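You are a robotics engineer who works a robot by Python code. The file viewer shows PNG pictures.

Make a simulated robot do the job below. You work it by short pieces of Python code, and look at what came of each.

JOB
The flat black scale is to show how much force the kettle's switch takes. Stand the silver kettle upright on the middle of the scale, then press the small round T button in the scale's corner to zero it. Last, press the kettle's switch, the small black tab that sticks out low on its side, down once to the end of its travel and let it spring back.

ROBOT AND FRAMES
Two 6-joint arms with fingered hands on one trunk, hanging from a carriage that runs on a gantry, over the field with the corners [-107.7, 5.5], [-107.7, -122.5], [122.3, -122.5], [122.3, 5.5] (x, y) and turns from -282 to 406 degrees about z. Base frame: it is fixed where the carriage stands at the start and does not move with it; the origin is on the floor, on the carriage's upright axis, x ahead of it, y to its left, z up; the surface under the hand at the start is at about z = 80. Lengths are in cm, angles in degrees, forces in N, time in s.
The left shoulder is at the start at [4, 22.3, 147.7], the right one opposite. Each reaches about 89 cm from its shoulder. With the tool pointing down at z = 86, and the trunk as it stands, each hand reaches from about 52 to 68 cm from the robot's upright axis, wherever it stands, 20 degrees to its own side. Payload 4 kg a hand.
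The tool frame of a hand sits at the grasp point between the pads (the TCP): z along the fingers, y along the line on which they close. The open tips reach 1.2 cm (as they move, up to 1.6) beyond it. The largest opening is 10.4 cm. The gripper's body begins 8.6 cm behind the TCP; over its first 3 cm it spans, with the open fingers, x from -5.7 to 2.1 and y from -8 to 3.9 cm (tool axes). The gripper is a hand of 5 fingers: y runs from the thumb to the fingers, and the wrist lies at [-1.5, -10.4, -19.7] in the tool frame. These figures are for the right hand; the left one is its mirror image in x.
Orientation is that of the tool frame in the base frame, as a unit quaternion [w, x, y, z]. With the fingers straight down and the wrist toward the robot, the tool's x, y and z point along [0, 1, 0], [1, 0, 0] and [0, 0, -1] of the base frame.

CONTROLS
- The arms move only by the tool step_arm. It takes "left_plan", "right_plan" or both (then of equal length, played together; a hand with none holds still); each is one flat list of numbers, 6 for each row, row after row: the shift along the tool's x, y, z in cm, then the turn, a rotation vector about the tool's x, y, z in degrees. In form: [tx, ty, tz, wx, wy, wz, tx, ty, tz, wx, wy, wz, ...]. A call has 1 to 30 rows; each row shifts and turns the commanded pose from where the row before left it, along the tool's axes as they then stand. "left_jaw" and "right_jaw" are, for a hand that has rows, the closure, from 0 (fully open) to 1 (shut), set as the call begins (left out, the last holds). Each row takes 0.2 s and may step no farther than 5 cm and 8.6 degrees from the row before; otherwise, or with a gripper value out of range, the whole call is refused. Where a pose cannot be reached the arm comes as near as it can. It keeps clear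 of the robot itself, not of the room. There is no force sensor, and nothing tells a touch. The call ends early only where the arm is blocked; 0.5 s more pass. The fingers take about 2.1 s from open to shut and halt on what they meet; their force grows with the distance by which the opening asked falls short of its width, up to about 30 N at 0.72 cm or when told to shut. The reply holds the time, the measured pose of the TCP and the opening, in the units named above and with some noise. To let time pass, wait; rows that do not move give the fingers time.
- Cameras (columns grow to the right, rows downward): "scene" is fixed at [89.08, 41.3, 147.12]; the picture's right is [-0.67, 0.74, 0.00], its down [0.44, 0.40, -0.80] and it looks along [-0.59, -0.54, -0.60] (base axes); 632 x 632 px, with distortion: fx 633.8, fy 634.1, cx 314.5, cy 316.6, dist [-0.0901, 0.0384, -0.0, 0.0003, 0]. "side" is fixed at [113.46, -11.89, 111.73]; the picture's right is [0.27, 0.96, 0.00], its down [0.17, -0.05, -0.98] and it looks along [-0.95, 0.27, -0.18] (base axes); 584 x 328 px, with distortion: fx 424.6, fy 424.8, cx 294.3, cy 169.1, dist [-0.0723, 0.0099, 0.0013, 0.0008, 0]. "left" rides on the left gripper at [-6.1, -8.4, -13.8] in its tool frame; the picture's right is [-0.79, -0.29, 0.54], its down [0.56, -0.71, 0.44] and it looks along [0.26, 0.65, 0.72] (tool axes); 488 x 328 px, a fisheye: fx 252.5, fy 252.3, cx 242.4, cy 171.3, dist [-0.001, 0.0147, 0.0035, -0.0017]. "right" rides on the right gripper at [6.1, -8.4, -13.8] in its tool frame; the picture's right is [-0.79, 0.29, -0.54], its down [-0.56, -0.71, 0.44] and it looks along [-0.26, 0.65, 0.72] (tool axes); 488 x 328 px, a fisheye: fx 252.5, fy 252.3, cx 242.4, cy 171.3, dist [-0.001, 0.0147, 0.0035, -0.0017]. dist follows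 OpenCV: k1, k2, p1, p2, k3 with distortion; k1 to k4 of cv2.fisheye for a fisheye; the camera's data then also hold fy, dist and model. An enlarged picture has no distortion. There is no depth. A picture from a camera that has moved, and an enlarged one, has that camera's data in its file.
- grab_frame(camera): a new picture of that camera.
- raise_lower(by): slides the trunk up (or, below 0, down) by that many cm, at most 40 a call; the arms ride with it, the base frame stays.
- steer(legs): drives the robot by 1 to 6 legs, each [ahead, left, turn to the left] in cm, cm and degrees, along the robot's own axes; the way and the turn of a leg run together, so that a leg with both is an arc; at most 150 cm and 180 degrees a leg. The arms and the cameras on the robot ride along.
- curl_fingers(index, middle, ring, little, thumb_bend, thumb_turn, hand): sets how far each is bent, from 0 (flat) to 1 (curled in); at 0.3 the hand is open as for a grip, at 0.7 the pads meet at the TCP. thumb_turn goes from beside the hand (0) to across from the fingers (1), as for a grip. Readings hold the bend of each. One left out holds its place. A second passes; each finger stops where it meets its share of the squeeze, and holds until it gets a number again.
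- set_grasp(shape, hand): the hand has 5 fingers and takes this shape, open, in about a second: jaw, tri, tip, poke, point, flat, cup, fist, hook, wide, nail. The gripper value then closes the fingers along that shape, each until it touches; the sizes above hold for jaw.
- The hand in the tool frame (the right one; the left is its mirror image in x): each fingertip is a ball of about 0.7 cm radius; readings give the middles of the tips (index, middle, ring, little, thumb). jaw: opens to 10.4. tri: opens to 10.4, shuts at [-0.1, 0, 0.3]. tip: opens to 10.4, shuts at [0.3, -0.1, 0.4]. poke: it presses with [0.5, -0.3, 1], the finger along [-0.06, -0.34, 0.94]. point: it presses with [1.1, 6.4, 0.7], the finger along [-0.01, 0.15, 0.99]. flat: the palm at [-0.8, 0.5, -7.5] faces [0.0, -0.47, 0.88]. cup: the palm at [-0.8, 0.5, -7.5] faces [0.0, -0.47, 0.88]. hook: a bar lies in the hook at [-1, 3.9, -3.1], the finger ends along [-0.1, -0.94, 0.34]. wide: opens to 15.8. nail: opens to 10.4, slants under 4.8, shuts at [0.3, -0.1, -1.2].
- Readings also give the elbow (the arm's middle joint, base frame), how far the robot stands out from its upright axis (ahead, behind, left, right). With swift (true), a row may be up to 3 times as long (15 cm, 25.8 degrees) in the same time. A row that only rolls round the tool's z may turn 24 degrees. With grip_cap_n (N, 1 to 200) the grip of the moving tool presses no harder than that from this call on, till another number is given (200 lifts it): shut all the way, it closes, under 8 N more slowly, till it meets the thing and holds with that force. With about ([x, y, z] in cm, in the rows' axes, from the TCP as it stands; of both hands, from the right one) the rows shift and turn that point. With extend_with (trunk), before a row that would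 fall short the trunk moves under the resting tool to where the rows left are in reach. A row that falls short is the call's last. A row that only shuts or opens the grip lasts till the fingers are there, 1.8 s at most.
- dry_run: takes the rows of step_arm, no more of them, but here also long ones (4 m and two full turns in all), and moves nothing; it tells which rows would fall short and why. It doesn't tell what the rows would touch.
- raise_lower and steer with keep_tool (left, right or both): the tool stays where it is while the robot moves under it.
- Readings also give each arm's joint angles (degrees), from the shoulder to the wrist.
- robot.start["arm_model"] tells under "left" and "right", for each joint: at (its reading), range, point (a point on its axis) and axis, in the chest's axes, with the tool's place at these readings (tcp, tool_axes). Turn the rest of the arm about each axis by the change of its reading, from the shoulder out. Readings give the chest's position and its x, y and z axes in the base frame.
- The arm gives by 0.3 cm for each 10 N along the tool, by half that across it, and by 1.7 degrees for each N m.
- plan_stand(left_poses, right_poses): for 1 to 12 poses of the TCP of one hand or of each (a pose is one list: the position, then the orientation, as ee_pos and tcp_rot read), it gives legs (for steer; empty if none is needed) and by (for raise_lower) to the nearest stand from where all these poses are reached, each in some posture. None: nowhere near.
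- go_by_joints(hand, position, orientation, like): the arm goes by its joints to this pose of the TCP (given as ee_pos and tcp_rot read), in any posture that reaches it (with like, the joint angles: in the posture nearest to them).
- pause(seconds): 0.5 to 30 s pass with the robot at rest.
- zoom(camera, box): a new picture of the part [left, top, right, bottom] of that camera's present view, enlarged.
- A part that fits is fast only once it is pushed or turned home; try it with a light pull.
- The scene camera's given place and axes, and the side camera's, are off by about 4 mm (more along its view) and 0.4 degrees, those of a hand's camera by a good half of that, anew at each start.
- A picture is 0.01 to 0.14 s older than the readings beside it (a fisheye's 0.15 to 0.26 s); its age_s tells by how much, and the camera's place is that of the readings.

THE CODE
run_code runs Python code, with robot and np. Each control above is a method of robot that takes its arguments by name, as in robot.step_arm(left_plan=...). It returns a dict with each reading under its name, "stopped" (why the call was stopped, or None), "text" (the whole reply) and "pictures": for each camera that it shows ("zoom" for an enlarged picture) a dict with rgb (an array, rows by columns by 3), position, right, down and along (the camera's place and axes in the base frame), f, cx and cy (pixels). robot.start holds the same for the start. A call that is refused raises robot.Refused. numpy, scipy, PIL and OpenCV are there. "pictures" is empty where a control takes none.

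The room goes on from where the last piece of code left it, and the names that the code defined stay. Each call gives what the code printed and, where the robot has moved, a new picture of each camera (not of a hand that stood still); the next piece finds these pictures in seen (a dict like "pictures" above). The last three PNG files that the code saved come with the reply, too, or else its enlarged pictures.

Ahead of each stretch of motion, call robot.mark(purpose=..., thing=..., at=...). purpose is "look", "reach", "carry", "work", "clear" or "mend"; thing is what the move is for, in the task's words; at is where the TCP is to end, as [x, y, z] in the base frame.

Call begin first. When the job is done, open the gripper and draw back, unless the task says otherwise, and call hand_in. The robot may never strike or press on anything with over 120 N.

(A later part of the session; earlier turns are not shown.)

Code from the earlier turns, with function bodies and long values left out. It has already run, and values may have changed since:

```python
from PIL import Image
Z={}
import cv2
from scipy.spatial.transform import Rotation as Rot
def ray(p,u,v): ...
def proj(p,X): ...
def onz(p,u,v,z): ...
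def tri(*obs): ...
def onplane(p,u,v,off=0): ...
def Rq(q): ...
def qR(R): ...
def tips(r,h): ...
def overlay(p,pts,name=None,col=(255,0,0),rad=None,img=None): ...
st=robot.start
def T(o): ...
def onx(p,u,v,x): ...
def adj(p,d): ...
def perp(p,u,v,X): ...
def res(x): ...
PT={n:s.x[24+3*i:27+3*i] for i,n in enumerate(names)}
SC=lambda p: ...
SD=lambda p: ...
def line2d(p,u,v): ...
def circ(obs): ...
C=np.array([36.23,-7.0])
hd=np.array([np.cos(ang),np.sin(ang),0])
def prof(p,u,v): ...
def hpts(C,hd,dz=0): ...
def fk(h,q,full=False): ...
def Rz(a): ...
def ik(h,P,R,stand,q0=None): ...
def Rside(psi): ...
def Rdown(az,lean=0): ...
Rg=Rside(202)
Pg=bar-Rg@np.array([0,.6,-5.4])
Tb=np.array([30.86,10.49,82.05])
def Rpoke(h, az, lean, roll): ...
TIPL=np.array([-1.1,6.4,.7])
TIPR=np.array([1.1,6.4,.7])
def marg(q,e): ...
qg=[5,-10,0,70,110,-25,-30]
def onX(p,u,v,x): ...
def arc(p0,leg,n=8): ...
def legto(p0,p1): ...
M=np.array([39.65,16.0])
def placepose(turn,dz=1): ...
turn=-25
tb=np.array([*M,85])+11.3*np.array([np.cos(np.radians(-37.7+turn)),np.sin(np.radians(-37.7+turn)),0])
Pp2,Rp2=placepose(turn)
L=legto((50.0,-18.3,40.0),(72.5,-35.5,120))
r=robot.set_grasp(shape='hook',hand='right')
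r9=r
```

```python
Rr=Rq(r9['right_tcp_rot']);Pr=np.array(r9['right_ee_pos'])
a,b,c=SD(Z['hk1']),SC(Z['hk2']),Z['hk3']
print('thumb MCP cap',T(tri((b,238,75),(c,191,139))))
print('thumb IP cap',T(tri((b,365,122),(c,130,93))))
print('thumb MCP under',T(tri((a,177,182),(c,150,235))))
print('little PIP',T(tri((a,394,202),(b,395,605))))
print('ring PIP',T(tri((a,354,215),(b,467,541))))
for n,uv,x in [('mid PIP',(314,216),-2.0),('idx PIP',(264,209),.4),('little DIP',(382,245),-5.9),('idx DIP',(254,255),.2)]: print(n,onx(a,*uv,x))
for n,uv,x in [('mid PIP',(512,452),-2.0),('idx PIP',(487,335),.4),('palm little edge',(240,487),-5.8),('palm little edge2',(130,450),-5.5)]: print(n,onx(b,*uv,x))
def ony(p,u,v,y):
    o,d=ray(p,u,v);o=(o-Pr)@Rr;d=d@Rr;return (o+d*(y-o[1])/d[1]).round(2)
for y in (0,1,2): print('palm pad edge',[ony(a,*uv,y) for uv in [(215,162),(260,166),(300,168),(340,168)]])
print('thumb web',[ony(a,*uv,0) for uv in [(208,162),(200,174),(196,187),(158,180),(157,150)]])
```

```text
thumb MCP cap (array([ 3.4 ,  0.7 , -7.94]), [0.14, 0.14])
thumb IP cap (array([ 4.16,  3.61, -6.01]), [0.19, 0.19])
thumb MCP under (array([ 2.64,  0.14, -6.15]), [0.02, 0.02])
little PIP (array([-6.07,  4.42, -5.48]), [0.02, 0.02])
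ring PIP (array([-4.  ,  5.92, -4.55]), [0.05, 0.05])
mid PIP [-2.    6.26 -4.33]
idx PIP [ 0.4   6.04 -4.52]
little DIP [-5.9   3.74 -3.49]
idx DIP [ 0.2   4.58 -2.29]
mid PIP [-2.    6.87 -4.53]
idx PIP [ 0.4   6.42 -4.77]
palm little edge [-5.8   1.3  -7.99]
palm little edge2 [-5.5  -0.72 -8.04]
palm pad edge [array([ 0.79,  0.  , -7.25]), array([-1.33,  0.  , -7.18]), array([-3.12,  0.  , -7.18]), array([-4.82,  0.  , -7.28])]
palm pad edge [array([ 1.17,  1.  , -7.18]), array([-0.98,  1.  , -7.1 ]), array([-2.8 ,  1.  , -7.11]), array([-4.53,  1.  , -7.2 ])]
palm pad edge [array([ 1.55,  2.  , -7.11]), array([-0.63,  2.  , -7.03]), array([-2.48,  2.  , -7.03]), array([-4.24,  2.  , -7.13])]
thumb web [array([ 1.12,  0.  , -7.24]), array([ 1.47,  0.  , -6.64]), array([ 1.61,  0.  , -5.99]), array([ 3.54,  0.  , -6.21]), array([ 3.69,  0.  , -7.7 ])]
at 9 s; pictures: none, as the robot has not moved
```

```python
from scipy.spatial.transform import Slerp
def pose(r,h): return np.array(r[h+'_ee_pos'],float),Rq(r[h+'_tcp_rot'])
def rows(P0,R0,poses):
    out=[]
    for P,R in poses:
        out+=list(R0.T@(P-P0))+list(np.degrees(Rot.from_matrix(R0.T@R).as_rotvec()));P0,R0=P,R
    return [float(v) for v in out]
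def ease(n,k=.6):
    t=np.arange(1,n+1)/n;return (1-k)*t+k*(3*t**2-2*t**3)
def bez(ps,s):
    ps=[np.array(p,float) for p in ps]
    while len(ps)>1: ps=[a+(b-a)*s for a,b in zip(ps,ps[1:])]
    return ps[0]
def path(ps,R0,R1,n,rend=1.,rstart=0.):
    sl=Slerp([0,1],Rot.from_matrix([R0,R1]))
    return [(bez(ps,s),sl(float(np.clip((s-rstart)/(rend-rstart),0,1))).as_matrix()) for s in ease(n)]
def lim(pl):
    a=np.array(pl).reshape(-1,6);return np.linalg.norm(a[:,:3],axis=1).max().round(2),np.linalg.norm(a[:,3:],axis=1).max().round(2)
def stand_of(r):
    a=r['chest axes'][0];c=r['chest position'];return (c[0],c[1],np.degrees(np.arctan2(a[1],a[0])),c[2])
def brief(r,h):
    print('t',r['time'],'stopped',r['stopped'],'pos',r[h+'_ee_pos'],'rot',r[h+'_tcp_rot'],'open',r[h+'_opening'],'\nbend',r[h+'_bend'],'tips',r[h+'_fingertips'],'\nq',r[h+'_joint angles'],'chest',r['chest position'])
Rg=Rside(192.4);bar=np.array([*C,94.0])+12.22*hd
def at_bar(y,z): return bar-Rg@np.array([0,y,z])
P0,R0=pose(r9,'right');Ppre=at_bar(-2.5,-4.0)
ps=path([P0,[56,20,98],at_bar(-10,-1),Ppre],R0,Rg,18,rend=.88)
pl=rows(P0,R0,ps);print(lim(pl),Ppre)
q=r9['right_joint angles'];S=stand_of(r9)
for P,R in ps:
    q,e,pts=ik('right',P,R,S,q);tp=P+np.array(r9['right_fingertips'])@R.T
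    print(P.round(1),q,e,'wrist',pts[5].round(0),'tip-r',np.linalg.norm(tp[:,:2]-C,axis=1).min().round(1))
print(robot.dry_run(right_plan=pl)['text'])
```

```text
(np.float64(2.91), np.float64(7.49)) [43.0844251  -0.76058061 94.        ]
[63.1 27.1 99.9] [ 16.6  -2.9   0.   86.7  -0.8 -65.9   1.4] 0.0 wrist [ 71.  19. 119.] tip-r 41.3
[62.2 26.1 99.7] [ 15.5  -3.    0.   87.8   2.  -65.1   2.9] 0.0 wrist [ 71.  19. 119.] tip-r 40.4
[61.1 25.  99.3] [ 14.   -3.3   0.   88.9   5.3 -63.9   4.7] 0.0 wrist [ 71.  18. 118.] tip-r 39.2
[59.7 23.5 98.9] [ 12.3  -3.8   0.   90.    9.  -61.9   6.6] 0.0 wrist [ 71.  17. 117.] tip-r 37.8
[58.1 21.9 98.5] [ 10.2  -4.5   0.   90.9  13.2 -59.3   8.3] 0.0 wrist [ 71.  16. 116.] tip-r 36.2
[56.4 20.  97.9] [  8.   -5.4   0.   91.4  17.8 -55.9   9.5] 0.0 wrist [ 71.  14. 114.] tip-r 34.3
[54.6 18.  97.4] [  5.7  -6.6   0.   91.4  23.1 -51.9  10. ] 0.0 wrist [ 71.  13. 112.] tip-r 32.4
[52.8 15.8 96.8] [  3.4  -7.8   0.   90.8  29.4 -47.5   9.2] 0.0 wrist [ 71.  11. 109.] tip-r 30.3
[51.  13.6 96.3] [  1.4  -9.    0.   89.6  37.1 -43.    6.9] 0.0 wrist [ 70.   9. 107.] tip-r 27.8
[49.3 11.3 95.7] [ -0.3 -10.    0.   87.7  46.8 -38.8   2.4] 0.0 wrist [ 70.   7. 104.] tip-r 25.3
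[47.8  9.2 95.3] [ -1.6 -10.5   0.   85.   58.9 -35.5  -4.4] 0.0 wrist [ 69.   4. 101.] tip-r 22.9
[46.5  7.1 94.9] [ -2.2 -10.5   0.   81.2  73.7 -33.4 -13.7] 0.0 wrist [68.  2. 99.] tip-r 20.6
[45.4  5.2 94.5] [ -2.1 -10.    0.   76.   90.4 -33.3 -25.3] 0.0 wrist [67. -0. 96.] tip-r 18.6
[44.5  3.5 94.3] [ -1.2  -9.5   0.   69.1 106.9 -35.5 -37.4] 0.0 wrist [66. -2. 94.] tip-r 16.8
[43.9  2.1 94.1] [ -0.   -9.5   0.   62.6 118.3 -39.  -46.2] 0.0 wrist [65. -4. 93.] tip-r 15.1
[43.5  0.9 94. ] [ -1.  -10.6   0.   62.9 118.2 -39.  -47.4] 0.0 wrist [65. -5. 93.] tip-r 13.8
[43.2 -0.1 94. ] [ -1.9 -11.4   0.   63.3 118.  -39.1 -48.2] 0.0 wrist [65. -6. 93.] tip-r 12.9
[43.1 -0.8 94. ] [ -2.6 -11.9   0.   63.7 117.8 -39.1 -48.6] 0.0 wrist [65. -7. 93.] tip-r 12.3
every row is in reach
right fingertips at the last pose, as now bent (base frame): [[43.9, 3.0, 94.8], [43.2, 3.2, 92.9], [43.6, 2.9, 91.0], [45.3, 2.3, 89.0], [46.1, 5.0, 98.7]]
at 9 s; pictures: scene, side
```

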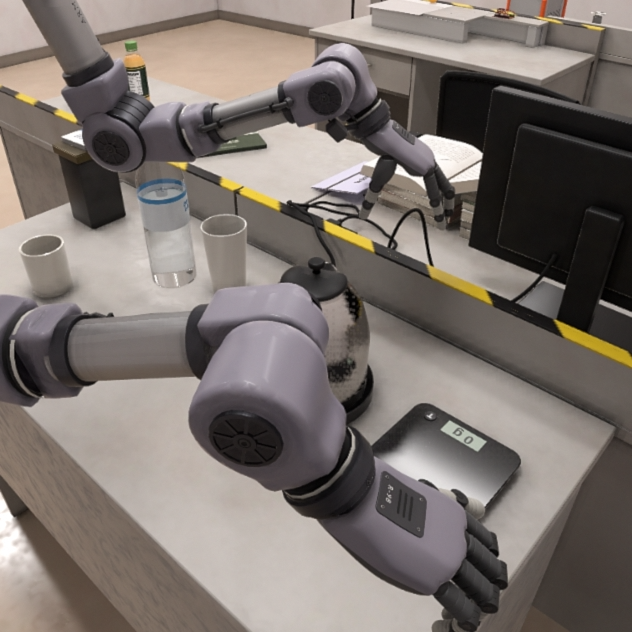

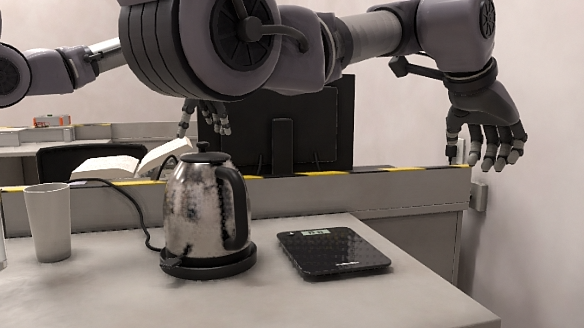

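```python
L9=r9['pictures'].get('left',seen.get('left'))
robot.mark(purpose='reach',thing='silver kettle (its handle)',at=[float(v) for v in at_bar(1.1,-5.9)])
r=robot.step_arm(right_plan=pl);brief(r,'right');CR=ps[-1]
P,R=pose(r,'right');print('err',(P-CR[0]).round(2),np.degrees(Rot.from_matrix(R@CR[1].T).as_rotvec()).round(2))
Z['g1']=robot.zoom(camera='scene',box=[220,270,380,430])['pictures']['zoom']
Z['g2']=robot.zoom(camera='side',box=[160,145,320,265])['pictures']['zoom']
```

```text
t 12.9 stopped None pos [43.03, -0.52, 93.99] rot [0.703, 0.076, -0.703, 0.075] open 3.97 
bend [0.59, 0.53, 0.58, 0.68, 0.79, 0.13] tips [[0.97, 3.33, -1.65], [-0.97, 3.74, -1.1], [-2.95, 3.1, -1.57], [-4.76, 2.12, -2.97], [4.89, 4.81, -4.25]] 
q [-1.8, -11.6, 0.0, 62.4, 119.0, -39.4, -49.8] chest [72.58, -35.2, 147.6]
err [-0.05  0.24 -0.01] [ 0.08  0.01 -0.14]
at 13 s; pictures: scene, right, side, 032_zoom.png, 033_zoom.png
```

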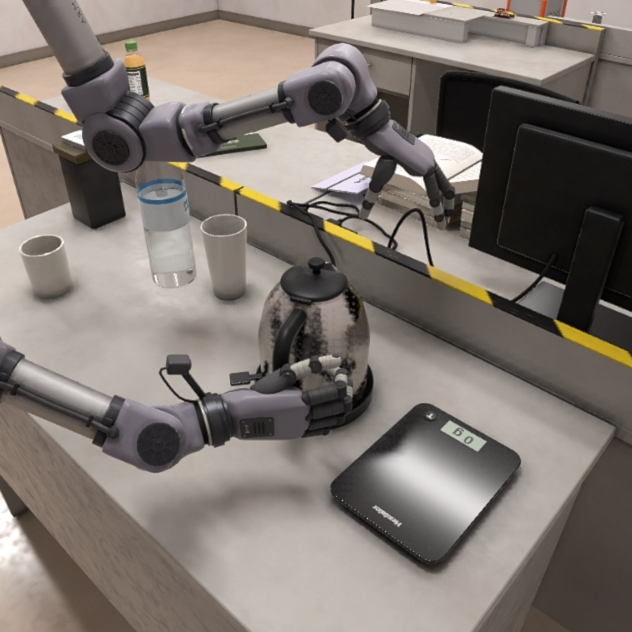

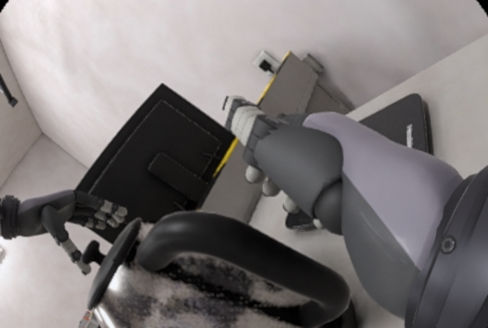

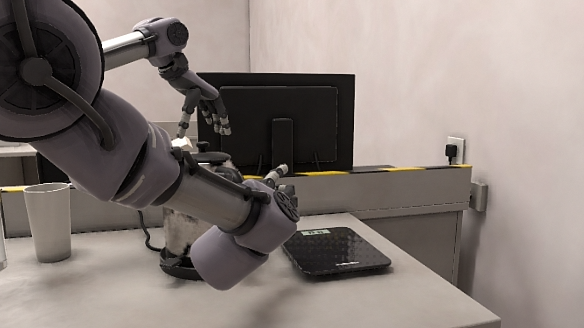

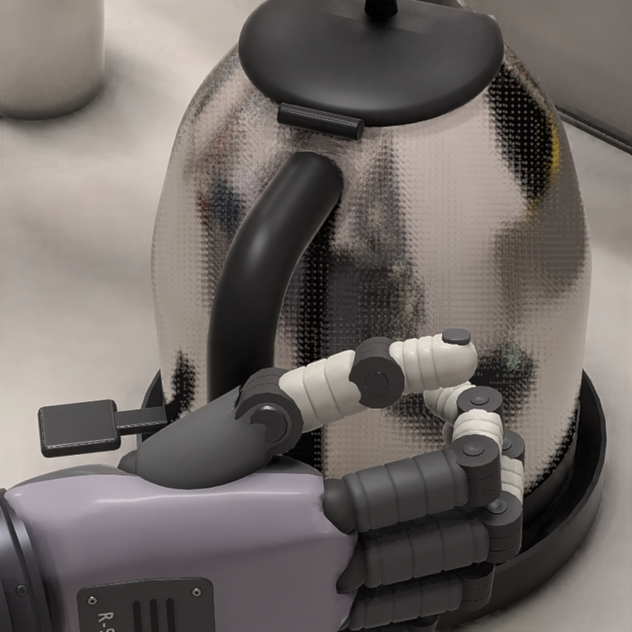

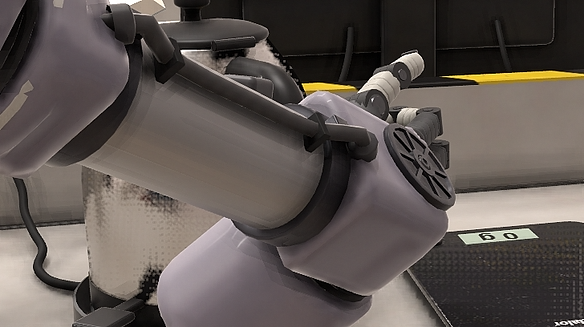

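```python
r13=r
Z['g3']=robot.zoom(camera='right',box=[120,120,360,328])['pictures']['zoom']
im=overlay(Z['g3'],hpts(C,hd),rad=1.08);im=overlay(Z['g3'],tips(r,'right'),rad=.7,col=(0,255,0),img=im)
Image.fromarray(im).resize((im.shape[1]*2,im.shape[0]*2)).save('a.png')
im=overlay(SC(Z['g1']),hpts(C,hd),rad=1.08);im=overlay(SC(Z['g1']),tips(r,'right'),rad=.7,col=(0,255,0),img=im)
Image.fromarray(im).resize((1100,1100)).save('b.png')
print(onX(SD(seen['side']),222,290,65))
```

```text
[65.  -7.4 87.8]
at 13 s; pictures: a.png, b.png
```

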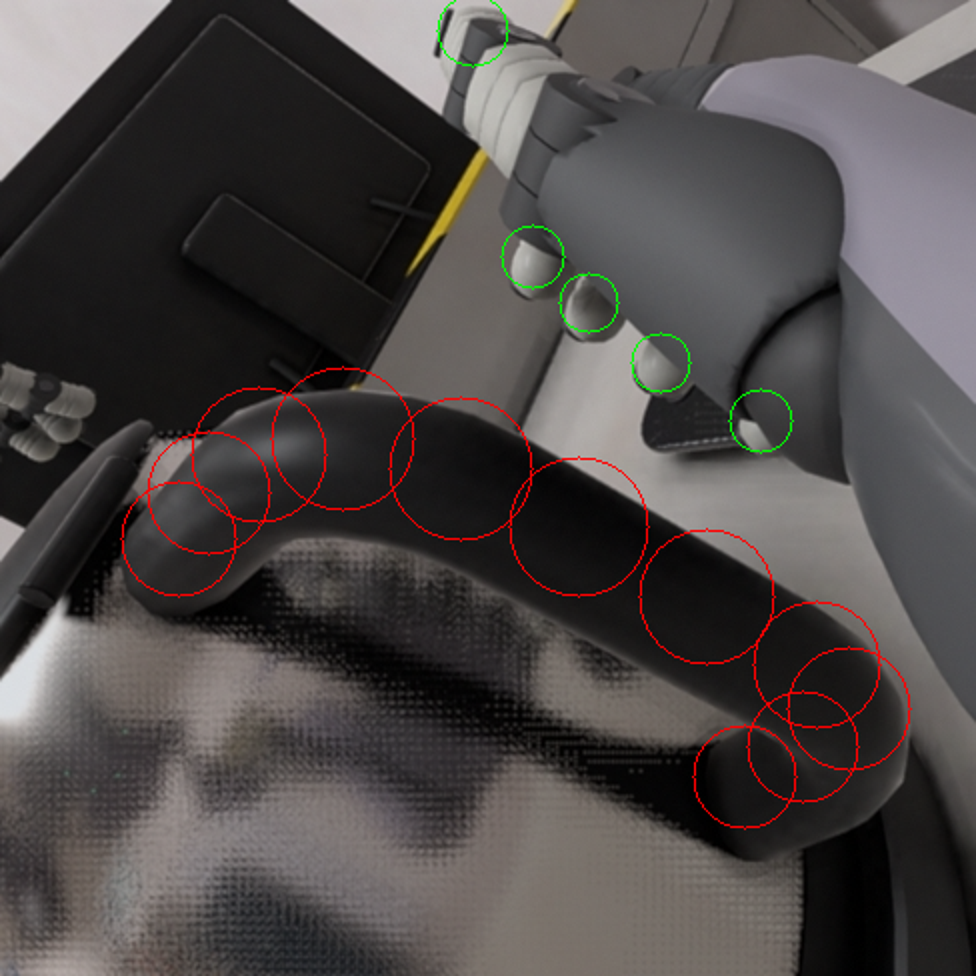

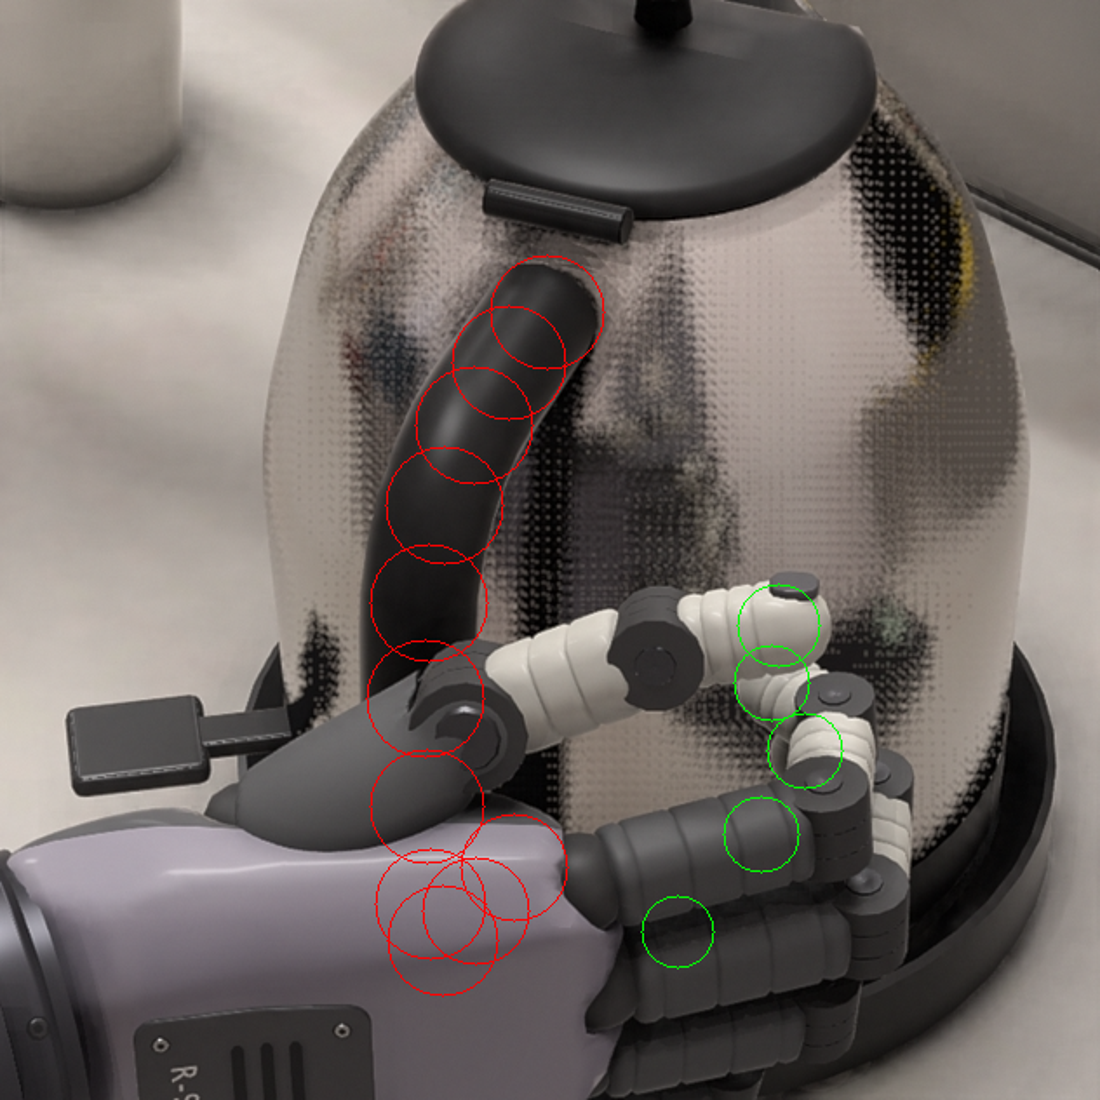

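```python
off=pose(r13,'right')[0]-CR[0]   # measured minus commanded
def goR(ps,**k):
    global CR
    pl=rows(*CR,ps);r=robot.step_arm(right_plan=pl,**k);CR=ps[-1];return r
def barin(r):
    P,R=pose(r,'right');return ((bar-P)@R).round(2)
ps=path([CR[0],at_bar(-.3,-5.0)-off,at_bar(1.35,-5.2)-off],Rg,Rg,6)
r=goR(ps);brief(r,'right');print(barin(r))
if r['stopped'] is None:
    r=goR([CR]*3,right_jaw=.3);brief(r,'right');print(barin(r))
Z['g1']=robot.zoom(camera='scene',box=[220,270,380,430])['pictures']['zoom']
Z['g3']=robot.zoom(camera='right',box=[140,90,360,310])['pictures']['zoom']
```

```text
t 13.2 stopped None pos [43.05, -0.49, 93.98] rot [0.703, 0.078, -0.703, 0.075] open 3.97 
bend [0.59, 0.53, 0.58, 0.68, 0.79, 0.13] tips [[0.97, 3.33, -1.65], [-0.97, 3.74, -1.1], [-2.95, 3.1, -1.57], [-4.76, 2.12, -2.97], [4.89, 4.81, -4.25]] 
q [-1.7, -11.6, 0.0, 62.4, 119.0, -39.4, -49.7] chest [72.58, -35.19, 147.6]
[ 0.03 -2.77 -3.97]
t 14.4 stopped None pos [43.06, -0.47, 93.98] rot [0.703, 0.078, -0.703, 0.075] open 2.8 
bend [0.75, 0.73, 0.74, 0.77, 0.78, 0.13] tips [[0.76, 1.83, -2.55], [-0.99, 1.99, -2.03], [-2.74, 1.49, -2.52], [-4.56, 0.87, -3.79], [4.94, 4.91, -4.21]] 
q [-1.7, -11.6, 0.0, 62.4, 119.0, -39.4, -49.7] chest [72.58, -35.19, 147.6]
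[ 0.03 -2.79 -3.96]
at 14 s; pictures: scene, right, side, 038_zoom.png, 039_zoom.png
```

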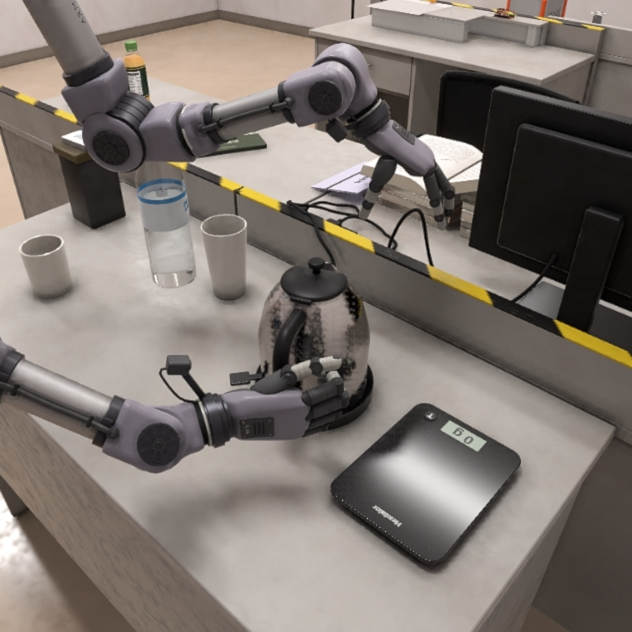

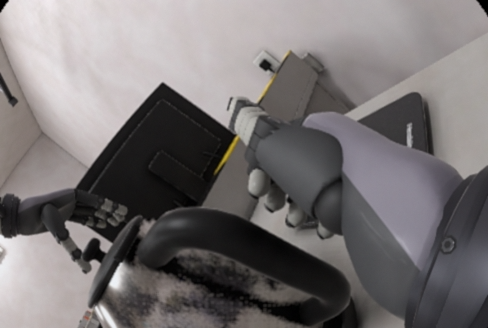

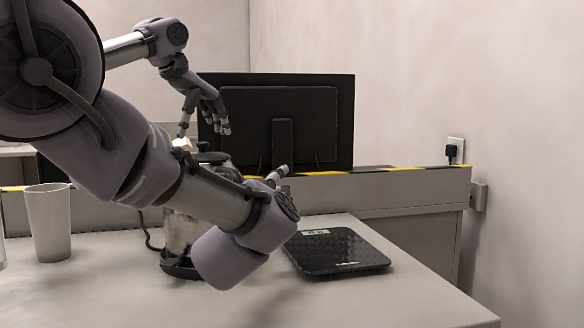

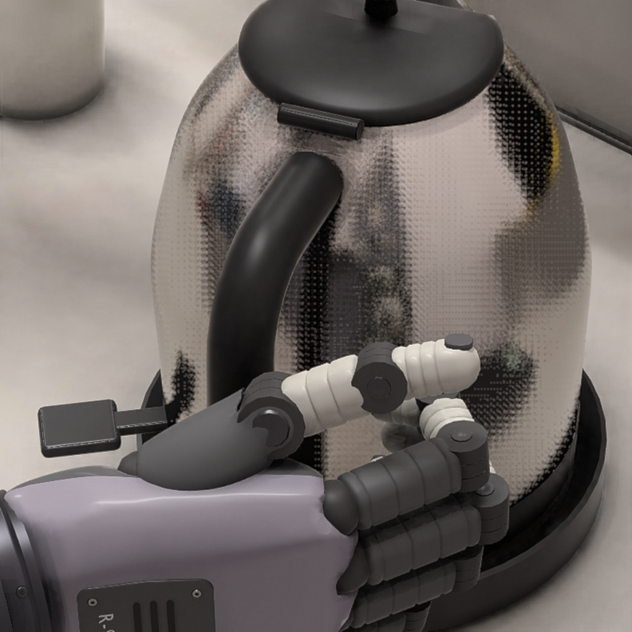

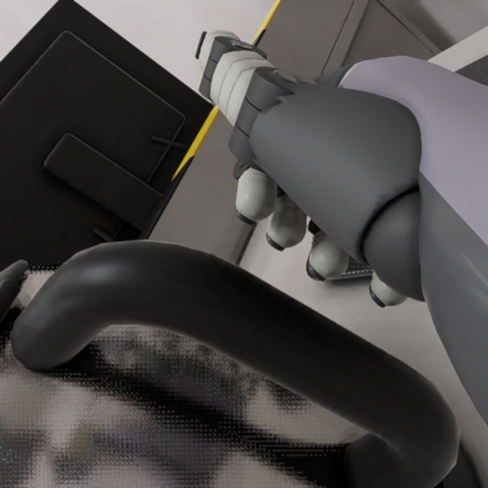

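```python
print(r13['text'][:400]);print('...',r13['text'][-600:]);print('-----');print(r['text'][-400:]);print([k for k in r if k not in st])
P,R=pose(r,'right')
ps=path([P,at_bar(-.3,-5.0),at_bar(1.35,-5.2)],R,Rg,6)
print(np.array(rows(P,R,ps)).reshape(-1,6).round(2))
d=robot.dry_run(right_plan=rows(P,R,ps));print(d['text'])
for Pq,Rq_ in ps: print(ik('right',Pq,Rq_,stand_of(r),r['right_joint angles'])[:2])
```

```text
time: 12.9
left_ee_pos: [17.55, -5.93, 102.64]
left_tcp_rot: [0.0, -0.27, 0.963, -0.001]
left_opening: 10.37
left_shape: jaw
left_bend: [0.3, 0.3, 0.3, 0.3, 0.3, 0.98]
left_fingertips: [[-1.09, 5.83, 0.3], [1.0, 5.88, 0.37], [3.05, 5.89, 0.04], [5.49, 5.51, -1.82], [-0.01, -5.87, 0.2]]
left_joint angles: [9.9, 8.6, 0.0, 99.9, 7.9, -72.7, 1.6]
left_elbow: [42.5, -38.34, 114.7]
right_ee_pos: [43.03,
... shape: hook
right_bend: [0.59, 0.53, 0.58, 0.68, 0.79, 0.13]
right_fingertips: [[0.97, 3.33, -1.65], [-0.97, 3.74, -1.1], [-2.95, 3.1, -1.57], [-4.76, 2.12, -2.97], [4.89, 4.81, -4.25]]
right_joint angles: [-1.8, -11.6, 0.0, 62.4, 119.0, -39.4, -49.8]
right_elbow: [82.76, -22.38, 113.95]
right joints allow a turn about the tool's z of: [0.0, -20.0]
trunk travel left (down, up): [-65.0, 15.0]
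robot x, y, heading: [72.7, -35.01, 120.9]
stands out: [61.1, 9.4, 38.1, 28.8]
chest position: [72.58, -35.2, 147.6]
chest axes: [[-0.5181, 0.8553, -0.0001], [-0.8553, -0.5181, 0.0001], [0.0, 0.0002, 1.0]]
-----
_joint angles: [-1.7, -11.6, 0.0, 62.4, 119.0, -39.4, -49.7]
right_elbow: [82.76, -22.38, 113.95]
right joints allow a turn about the tool's z of: [0.0, -20.0]
trunk travel left (down, up): [-65.0, 15.0]
robot x, y, heading: [72.7, -35.01, 120.9]
stands out: [61.1, 9.4, 38.1, 28.8]
chest position: [72.58, -35.19, 147.6]
chest axes: [[-0.5181, 0.8553, 0.0], [-0.8553, -0.5181, 0.0], [0.0, 0.0, 1.0]]
["right joints allow a turn about the tool's z of"]
[[ 0.01 -0.54  0.22 -0.    0.    0.03]
 [ 0.01 -0.83  0.31 -0.    0.    0.04]
 [ 0.01 -0.91  0.3  -0.    0.01  0.05]
 [ 0.01 -0.84  0.22 -0.    0.01  0.05]
 [ 0.   -0.65  0.13 -0.    0.    0.04]
 [ 0.   -0.38  0.05 -0.    0.    0.03]]
right hand would fall short: row 1, 2, 3, 4, 5, 6 (row 1: the arm would meet the robot's body; short by 0.6 cm and 0.0 degrees; the last pose is in reach with the trunk moved by 5.0 cm; with extend_with the robot looks for a place from which the rows are in reach)
right fingertips at the last pose, as now bent (base frame): [[45.0, -2.5, 94.7], [44.3, -2.5, 92.9], [44.9, -2.8, 91.1], [46.3, -3.2, 89.3], [45.9, 0.9, 98.8]]
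(array([ -2.7, -12.2,   0. ,  63.6, 118. , -39.2, -49.3]), 0.0)
(array([ -3.7, -12.9,   0. ,  64.3, 117.7, -39.2, -49.7]), 0.0)
(array([ -4.8, -13.6,   0. ,  65. , 117.3, -39.3, -50.2]), 0.0)
(array([ -5.9, -14.2,   0. ,  65.7, 116.9, -39.4, -50.6]), 0.0)
(array([ -6.7, -14.7,   0. ,  66.3, 116.7, -39.5, -50.9]), 0.0)
(array([ -7.2, -14.9,   0. ,  66.6, 116.5, -39.5, -51. ]), 0.0)
at 14 s; pictures: scene, side
```

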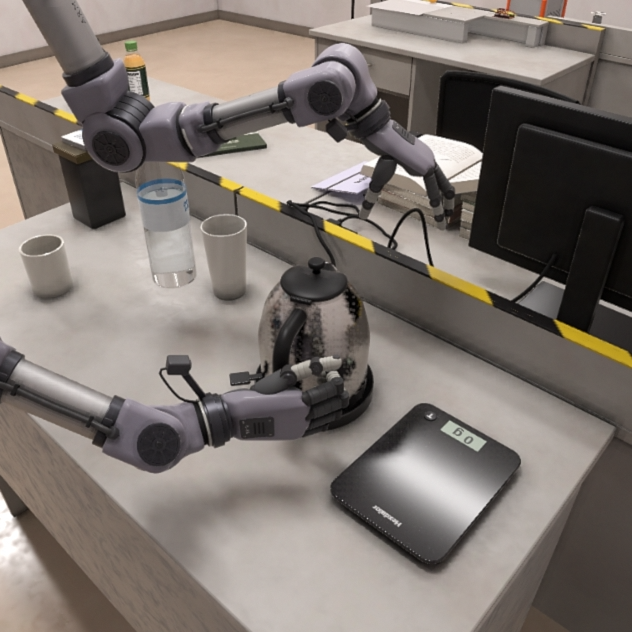

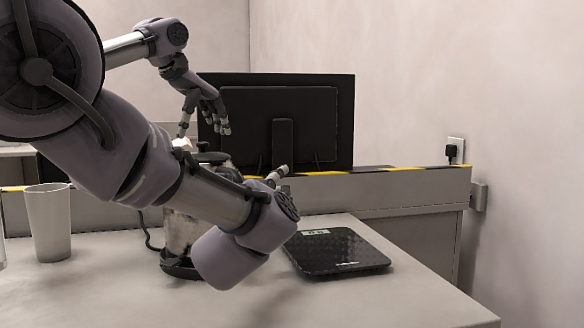

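```python
r14=r
Pg=at_bar(1.35,-5.7)
def placepose(turn,dz=1):
    return np.array([*M,0])+Rz(turn)@(Pg-np.array([*C,0]))+[0,0,dz],Rz(turn)@Rg
Pp2,Rp2=placepose(-25,1.2)
qg=r14['right_joint angles'];res_=[]
for hdg in (118,121,124,127):
  for x in (69,71,73):
    for y in (-37,-39,-41):
      for z in (147.6,):
        stand=(x,y,hdg,z);m=[]
        for h,P,R,q0 in [('right',Pg,Rg,qg),('right',Pg+[0,0,4],Rg,qg),('right',Pp2,Rp2,qg),('right',Pp2+Rp2@[0,6,-4],Rp2,qg),
                         ('left',Tb-Rpoke('left',95,10,10)@TIPL,Rpoke('left',95,10,10),None),('left',tb-Rpoke('left',75,10,15)@TIPL,Rpoke('left',75,10,15),None)]:
            q,e,_=ik(h,P,R,stand,q0);m.append((q[1],q[3],e))
        m=np.array(m);el=np.array([x,y])+Rz(hdg)[:2,:2]@[12.7,27.7]
        print(stand,'abd',m[:,0],'elb min',m[:,1].min(),'e',m[:,2].max(),'bottle',np.linalg.norm(el-[31,-48.5]).round(1),'Ltip x',(x+Rz(hdg)[0,:2]@[60,38]).round(0))
```

```text
(69, -37, 118, 147.6) abd [-13.3 -17.1  -3.9   2.7  -2.8  -8.3] elb min 45.3 e 0.0 bottle 12.3 Ltip x 7.0
(69, -39, 118, 147.6) abd [-12.  -15.5  -2.9   3.5  -3.5  -9. ] elb min 38.0 e 0.0 bottle 10.8 Ltip x 7.0
(69, -41, 118, 147.6) abd [-10.7 -14.   -1.9   4.3  -4.1  -9.7] elb min 26.2 e 0.0 bottle 9.5 Ltip x 7.0
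(71, -37, 118, 147.6) abd [-14.8 -18.8  -5.4   1.1  -0.8  -5.9] elb min 40.5 e 0.0 bottle 13.6 Ltip x 9.0
(71, -39, 118, 147.6) abd [-13.5 -17.3  -4.3   1.9  -1.5  -6.8] elb min 31.3 e 0.0 bottle 12.3 Ltip x 9.0
(71, -41, 118, 147.6) abd [-12.1 -15.7  -3.3   2.7  -2.   -7.5] elb min 14.7 e 0.22 bottle 11.2 Ltip x 9.0
(73, -37, 118, 147.6) abd [-16.1 -20.3  -6.8  -0.5   1.2  -3.7] elb min 32.6 e 0.0 bottle 15.1 Ltip x 11.0
(73, -39, 118, 147.6) abd [-14.7 -18.7  -5.6   0.4   0.5  -4.6] elb min 14.4 e 0.2 bottle 13.9 Ltip x 11.0
(73, -41, 118, 147.6) abd [-13.4 -17.2  -4.6   1.2   0.3  -5.3] elb min 14.7 e 0.69 bottle 12.9 Ltip x 11.0
(69, -37, 121, 147.6) abd [-11.6 -15.2  -2.    4.8  -4.9 -10.5] elb min 48.0 e 0.0 bottle 11.2 Ltip x 6.0
(69, -39, 121, 147.6) abd [-10.2 -13.6  -0.9   5.7  -5.6 -11.2] elb min 42.0 e 0.0 bottle 9.8 Ltip x 6.0
(69, -41, 121, 147.6) abd [ -8.9 -12.    0.1   6.4  -6.  -11.9] elb min 31.7 e 0.0 bottle 8.7 Ltip x 6.0
(71, -37, 121, 147.6) abd [-13.1 -17.   -3.5   3.1  -3.   -8.3] elb min 44.0 e 0.09 bottle 12.7 Ltip x 8.0
(71, -39, 121, 147.6) abd [-11.8 -15.4  -2.3   4.   -3.6  -9. ] elb min 37.1 e 0.17 bottle 11.5 Ltip x 8.0
(71, -41, 121, 147.6) abd [-10.4 -13.7  -1.2   4.8  -3.4  -9.7] elb min 18.3 e 0.28 bottle 10.6 Ltip x 8.0
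(73, -37, 121, 147.6) abd [-14.5 -18.5  -4.7   1.5  -1.   -6. ] elb min 38.9 e 0.38 bottle 14.3 Ltip x 10.0
(73, -39, 121, 147.6) abd [-13.1 -16.9  -3.6   2.4  -1.5  -6.9] elb min 30.0 e 0.5 bottle 13.2 Ltip x 10.0
(73, -41, 121, 147.6) abd [-11.7 -15.3  -2.4   3.3  -2.1  -7.7] elb min 16.8 e 0.68 bottle 12.4 Ltip x 10.0
(69, -37, 124, 147.6) abd [ -9.9 -13.2   0.5   7.3  -7.  -12.7] elb min 45.2 e 0.6 bottle 10.3 Ltip x 4.0
(69, -39, 124, 147.6) abd [ -8.4 -11.5   1.6   8.1  -7.5 -13.4] elb min 35.9 e 0.61 bottle 9.1 Ltip x 4.0
(69, -41, 124, 147.6) abd [ -7.   -9.8   2.6   8.8  -7.4 -13.9] elb min 17.6 e 0.61 bottle 8.3 Ltip x 4.0
(71, -37, 124, 147.6) abd [-11.4 -15.   -1.    5.6  -5.  -10.5] elb min 40.8 e 0.74 bottle 11.9 Ltip x 6.0
(71, -39, 124, 147.6) abd [-10.  -13.3   0.1   6.5  -5.4 -11.2] elb min 28.1 e 0.77 bottle 10.9 Ltip x 6.0
(71, -41, 124, 147.6) abd [ -8.5 -11.7   1.2   7.2  -6.1 -11.9] elb min 17.8 e 0.81 bottle 10.3 Ltip x 6.0
(73, -37, 124, 147.6) abd [-12.8 -16.6  -2.4   4.   -3.1  -8.4] elb min 34.4 e 0.94 bottle 13.6 Ltip x 8.0
(73, -39, 124, 147.6) abd [-11.4 -15.   -1.2   4.9  -3.4  -9.2] elb min 18.4 e 0.99 bottle 12.8 Ltip x 8.0
(73, -41, 124, 147.6) abd [ -9.9 -13.3  -0.1   5.8  -4.8  -9.9] elb min 17.9 e 1.42 bottle 12.2 Ltip x 8.0
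(69, -37, 127, 147.6) abd [ -8.  -11.1   3.2  10.3  -8.9 -14.8] elb min 39.1 e 1.41 bottle 9.6 Ltip x 3.0
(69, -39, 127, 147.6) abd [ -6.5  -9.4   4.3  11.1  -9.1 -15.4] elb min 24.2 e 1.37 bottle 8.8 Ltip x 3.0
(69, -41, 127, 147.6) abd [ -5.1  -7.6   5.4  11.8 -10.  -15.9] elb min 17.2 e 1.32 bottle 8.3 Ltip x 3.0
(71, -37, 127, 147.6) abd [ -9.6 -13.    1.6   8.5  -7.  -12.7] elb min 32.9 e 1.48 bottle 11.4 Ltip x 5.0
(71, -39, 127, 147.6) abd [ -8.1 -11.2   2.8   9.3  -7.3 -13.4] elb min 17.9 e 1.46 bottle 10.7 Ltip x 5.0
(71, -41, 127, 147.6) abd [ -6.6  -9.5   3.8  10.1  -8.7 -13.9] elb min 17.4 e 1.57 bottle 10.3 Ltip x 5.0
(73, -37, 127, 147.6) abd [-11.  -14.7   0.1   6.8  -4.5 -10.6] elb min 18.4 e 1.6 bottle 13.2 Ltip x 7.0
(73, -39, 127, 147.6) abd [ -9.6 -12.9   1.3   7.7  -6.  -11.3] elb min 18.0 e 1.6 bottle 12.6 Ltip x 7.0
(73, -41, 127, 147.6) abd [ -8.1 -11.2   2.4   8.5  -7.4 -12. ] elb min 17.5 e 2.19 bottle 12.3 Ltip x 7.0
at 14 s; pictures: none, as the robot has not moved
```

```python
S=stand_of(r14);B=Rz(S[2]);c0=np.array([S[0],S[1],S[3]])
def dry(h,poses,r=None):
    r=r or r14
    P,R=pose(r,h);t=robot.dry_run(**{h+'_plan':rows(P,R,poses)})['text'];return t.split('\n')[0]
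for q1 in (-10,0,10,20,30):
    qs=[[q1,a,0,min(110,80),30,-45,-40] for a in (-4,-8,-10,-11,-12,-13,-14,-16,-18,-20,-22)]
    poses=[(c0+B@fk('left',q)[0],B@fk('left',q)[1]) for q in qs]
    print(q1,dry('left',poses)[:170])
```

```text
-10 left hand would fall short: row 5, 6, 7, 8, 9, 10, 11 (row 5: the arm would meet the robot's body; short by 0.6 cm and 0.0 degrees; another posture of the arm reaches the
0 left hand would fall short: row 5, 6, 7, 8, 9, 10, 11 (row 5: the arm would meet the robot's body; short by 0.4 cm and 0.0 degrees; another posture of the arm reaches the
10 left hand would fall short: row 5, 6, 7, 8, 9, 10, 11 (row 5: the arm would meet the robot's body; short by 0.8 cm and 1.0 degrees; another posture of the arm reaches the
20 left hand would fall short: row 6, 7, 8, 9, 10, 11 (row 6: the arm would meet the robot's body; short by 1.3 cm and 1.0 degrees; another posture of the arm reaches the la
30 left hand would fall short: row 8, 9, 10, 11 (row 8: the arm would meet the robot's body; short by 0.4 cm and 0.0 degrees; another posture of the arm reaches the last pos
at 14 s; pictures: scene, side
```

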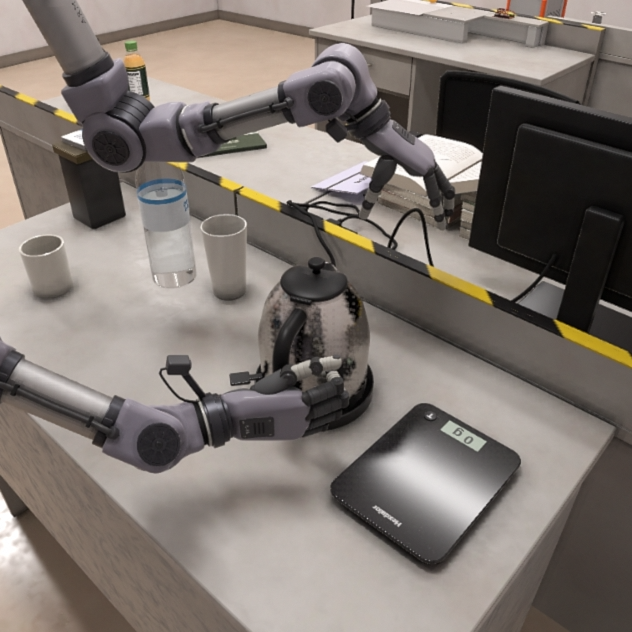

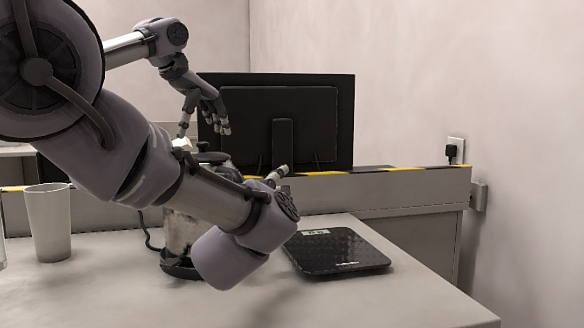

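```python
print('book',tri((SC(st['pictures']['scene']),481,152),(SD(st['pictures']['side']),189,138)))
for stand in [(72.5,-39.5,132,147.6),(72.5,-38,132,147.6),(73,-38,133,147.6)]:
    print(stand)
    Pp2,Rp2=placepose(-25,1.0);Pm,Rm=placepose(-12,4)
    for n,P,R in [('pre',Ppre,Rg),('grasp',Pg,Rg),('lift',Pg+[0,0,4],Rg),('mid',(Pg+Pp2)/2+[0,0,3.5],Rm),('over',Pp2+[0,0,3],Rp2),('place',Pp2,Rp2),('place tilt',Pp2,Rp2@Rot.from_euler('y',5,degrees=True).as_matrix()),('out',Pp2+Rp2@[0,5,-2],Rp2),('out2',Pp2+Rp2@[2,7,-8],Rp2)]:
        print('  ',n,*ik('right',P,R,stand,qg)[:2])
```

```text
book (array([-13.84,  -9.65, 100.09]), [2.36, 2.36])
(72.5, -39.5, 132, 147.6)
   pre [ -2.3  -1.9   0.   64.9 135.9 -34.9 -53.5] 0.0
   grasp [ -6.   -5.7   0.   67.6 134.6 -34.6 -56.4] 0.0
   lift [-11.3  -8.3   0.   83.3 118.2 -28.4 -40.3] 0.0
   mid [ -4.1  -0.3   0.   73.6 150.  -23.3 -62.3] 0.0
   over [  3.9   6.6   0.   66.2 164.  -17.8 -68.5] 2.31
   place [  7.2   6.6   0.   56.2 164.  -24.1 -69.2] 2.79
   place tilt [  9.6   6.9   0.   50.3 164.  -31.1 -67. ] 3.53
   out [ 10.5  11.2   0.   50.9 164.  -26.7 -65. ] 2.52
   out2 [  1.9  17.8   0.   64.8 164.  -21.4 -57.5] 2.51
(72.5, -38, 132, 147.6)
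   pre [ -4.1  -3.    0.   66.5 135.4 -34.7 -54.2] 0.0
   grasp [ -7.6  -6.9   0.   68.7 134.2 -34.8 -57.3] 0.0
   lift [-12.9  -9.7   0.   84.2 117.8 -28.8 -41.5] 0.0
   mid [ -5.9  -1.5   0.   75.1 149.7 -23.3 -63.2] 0.0
   over [  1.9   5.6   0.   68.6 164.  -17.3 -69.4] 2.37
   place [  5.1   5.7   0.   59.  164.  -23.4 -70. ] 2.85
   place tilt [  7.2   6.1   0.   53.4 164.  -30.2 -67.7] 3.58
   out [  8.   10.5   0.   54.6 164.  -25.4 -65.4] 2.62
   out2 [ -0.3  17.3   0.   67.8 164.  -20.2 -57.9] 2.66
(73, -38, 133, 147.6)
   pre [ -3.9  -2.7   0.   66.1 137.2 -34.4 -55.6] 0.0
   grasp [ -7.3  -6.6   0.   68.2 136.1 -34.5 -58.7] 0.0
   lift [-12.7  -9.3   0.   83.9 119.7 -28.1 -42.9] 0.0
   mid [ -5.7  -1.1   0.   74.5 152.6 -23.4 -65.7] 0.0
   over [  1.8   6.2   0.   69.2 164.  -16.4 -68.7] 2.65
   place [  4.9   6.3   0.   59.7 164.  -22.4 -69.3] 3.13
   place tilt [  7.    6.6   0.   54.2 164.  -29.2 -67. ] 3.86
   out [  7.7  11.1   0.   55.4 164.  -24.4 -64.7] 2.89
   out2 [ -0.7  17.9   0.   68.6 164.  -19.2 -57.1] 2.96
at 14 s; pictures: none, as the robot has not moved
```

```python
for stand in [(72.5,-38,131,147.6),(72,-37,130,147.6),(72,-37,130,145)]:
    print(stand)
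    turn=-5
    Pp2,Rp2=placepose(turn,1.0);tb=np.array([*M,85])+11.3*np.array([np.cos(np.radians(-37.7+turn)),np.sin(np.radians(-37.7+turn)),0])
    for n,P,R in [('grasp',Pg,Rg),('lift',Pg+[0,0,3.5],Rg),('over',Pp2+[0,0,2.5],Rp2),('place',Pp2,Rp2),('place tilt',Pp2,Rp2@Rot.from_euler('y',5,degrees=True).as_matrix()),('out',Pp2+Rp2@[0,4,-1.5],Rp2),('out2',Pp2+Rp2@[2,5,-8],Rp2)]:
        print('  ',n,*ik('right',P,R,stand,qg)[:2])
    for az,le,ro in [(160,0,0),(175,0,0),(170,10,10)]:
        R=Rpoke('right',az,le,ro)
        for dz in (5,-1.5): print('   tab',az,le,ro,dz,*ik('right',tb+[0,0,dz]-R@TIPR,R,stand)[:2])
    for az,le,ro in [(100,0,0),(110,0,10),(110,10,10),(120,10,10),(110,20,5)]:
        R=Rpoke('left',az,le,ro);print('   T',az,le,ro,*ik('left',Tb-[0,0,.5]-R@TIPL,R,stand)[:2])
```

```text
(72.5, -38, 131, 147.6)
   grasp [ -7.2  -7.5   0.   68.4 132.4 -35.1 -56.4] 0.0
   lift [-12.  -10.    0.   82.2 118.1 -29.9 -42.6] 0.0
   over [ 12.    9.3   0.   55.1 138.9 -33.2 -44.2] 0.0
   place [ 17.8   9.    0.   39.5 145.6 -41.4 -53.6] 0.0
   place tilt [ 27.7   8.7   0.   16.1 152.7 -56.3 -61.1] 0.22
   out [ 30.2  11.6   0.   17.1 147.4 -51.  -57.5] 0.35
   out2 [ 16.5  18.    0.   43.3 144.3 -43.  -43.5] 0.0
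   tab 160 0 0 5 [ -0.8  -9.6   0.   94.4  10.1 -61.8 -34.2] 0.0
   tab 160 0 0 -1.5 [  1.1  -7.9   0.   80.6  13.4 -50.1 -36.9] 0.0
   tab 175 0 0 5 [  4.1  -3.8   0.   90.8  22.9 -68.8 -48. ] 0.0
   tab 175 0 0 -1.5 [  6.3  -3.    0.   76.5  26.2 -57.7 -53.6] 0.0
   tab 170 10 10 5 [  1.6   2.6   0.   88.6  41.9 -60.6 -45.3] 0.0
   tab 170 10 10 -1.5 [  5.5   2.7   0.   72.5  47.9 -52.1 -55.9] 0.0
   T 100 0 0 [ 40.8 -15.7   0.   11.5   7.9 -18.8 -31. ] 0.42
   T 110 0 10 [ 40.4 -14.8   0.   12.6  16.2 -19.8 -25. ] 0.39
   T 110 10 10 [ 37.6 -12.8   0.   15.   44.8 -13.  -53.2] 0.06
   T 120 10 10 [ 30.7 -16.9   0.   16.9 -10.1  -2.3   5.4] 0.49
   T 110 20 5 [  32.1   -9.6    0.    21.6   89.2  -11.  -100.8] 0.39
(72, -37, 130, 147.6)
   grasp [ -8.5  -8.5   0.   69.5 130.3 -35.6 -55.7] 0.0
   lift [-13.3 -11.2   0.   83.  116.1 -30.9 -42.1] 0.0
   over [ 10.5   8.3   0.   57.8 136.7 -32.6 -42.7] 0.0
   place [ 15.6   8.1   0.   43.4 143.7 -40.1 -52.2] 0.0
   place tilt [ 24.3   7.9   0.   22.3 151.5 -54.2 -59.8] 0.0
   out [ 29.7  10.8   0.   17.1 147.  -52.  -58. ] 0.04
   out2 [ 14.5  17.2   0.   46.9 142.9 -41.8 -42.3] 0.0
   tab 160 0 0 5 [ -2.  -11.3   0.   95.4   9.3 -62.1 -35.6] 0.0
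   tab 160 0 0 -1.5 [ -0.1  -9.2   0.   81.7  12.7 -50.4 -38. ] 0.0
   tab 175 0 0 5 [  3.   -5.4   0.   92.   21.8 -69.4 -49. ] 0.0
   tab 175 0 0 -1.5 [  5.2  -4.3   0.   77.9  25.2 -58.3 -54.3] 0.0
   tab 170 10 10 5 [  0.6   1.2   0.   89.9  40.9 -61.4 -46. ] 0.0
   tab 170 10 10 -1.5 [  4.3   1.5   0.   74.   46.7 -52.7 -56.1] 0.0
   T 100 0 0 [ 32.4 -15.2   0.   27.3   5.2 -26.7 -29.6] 0.0
   T 110 0 10 [ 31.8 -14.3   0.   28.3  11.7 -27.3 -21.5] 0.0
   T 110 10 10 [ 26.9 -13.3   0.   32.9  27.1 -18.8 -36.7] 0.0
   T 120 10 10 [ 24.7 -16.8   0.   26.3 -16.   -5.8  10.2] 0.0
   T 110 20 5 [ 25.  -11.2   0.   33.2  63.9 -10.6 -76.3] 0.0
(72, -37, 130, 145)
   grasp [-12.2 -10.4   0.   79.8 120.1 -31.8 -45.8] 0.0
   lift [-16.2 -14.    0.   91.4 104.1 -29.5 -31.4] 0.0
   over [  6.9   8.1   0.   69.2 127.  -26.9 -31.6] 0.0
   place [ 10.3   8.3   0.   58.2 136.4 -32.3 -42.4] 0.0
   place tilt [ 13.9   8.3   0.   47.6 146.2 -41.  -49.9] 0.0
   out [ 17.1  11.2   0.   47.3 139.2 -37.2 -43.8] 0.0
   out2 [  9.8  18.3   0.   59.9 138.2 -34.9 -34.2] 0.0
   tab 160 0 0 5 [ -2.1 -12.2   0.  100.2   8.1 -66.7 -35. ] 0.0
   tab 160 0 0 -1.5 [ -1.1 -10.    0.   87.6  11.2 -55.1 -36.9] 0.0
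   tab 175 0 0 5 [  2.9  -5.8   0.   96.8  20.8 -73.7 -47.3] 0.0
   tab 175 0 0 -1.5 [  4.   -4.7   0.   83.9  23.6 -62.8 -52. ] 0.0
   tab 170 10 10 5 [ -0.2   1.2   0.   95.3  39.3 -64.9 -42.6] 0.0
   tab 170 10 10 -1.5 [  2.5   1.4   0.   80.9  44.  -56.2 -51.7] 0.0
   T 100 0 0 [ 26.8 -16.2   0.   42.    2.4 -36.  -28.4] 0.0
   T 110 0 10 [ 26.  -15.4   0.   43.    7.4 -36.3 -18.7] 0.0
   T 110 10 10 [ 21.3 -14.6   0.   46.1  17.6 -26.  -28.6] 0.0
   T 120 10 10 [ 18.8 -18.2   0.   43.6  -7.4 -17.2  -0.8] 0.0
   T 110 20 5 [ 18.5 -14.3   0.   45.9  33.8 -13.8 -48.7] 0.0
at 14 s; pictures: none, as the robot has not moved
```

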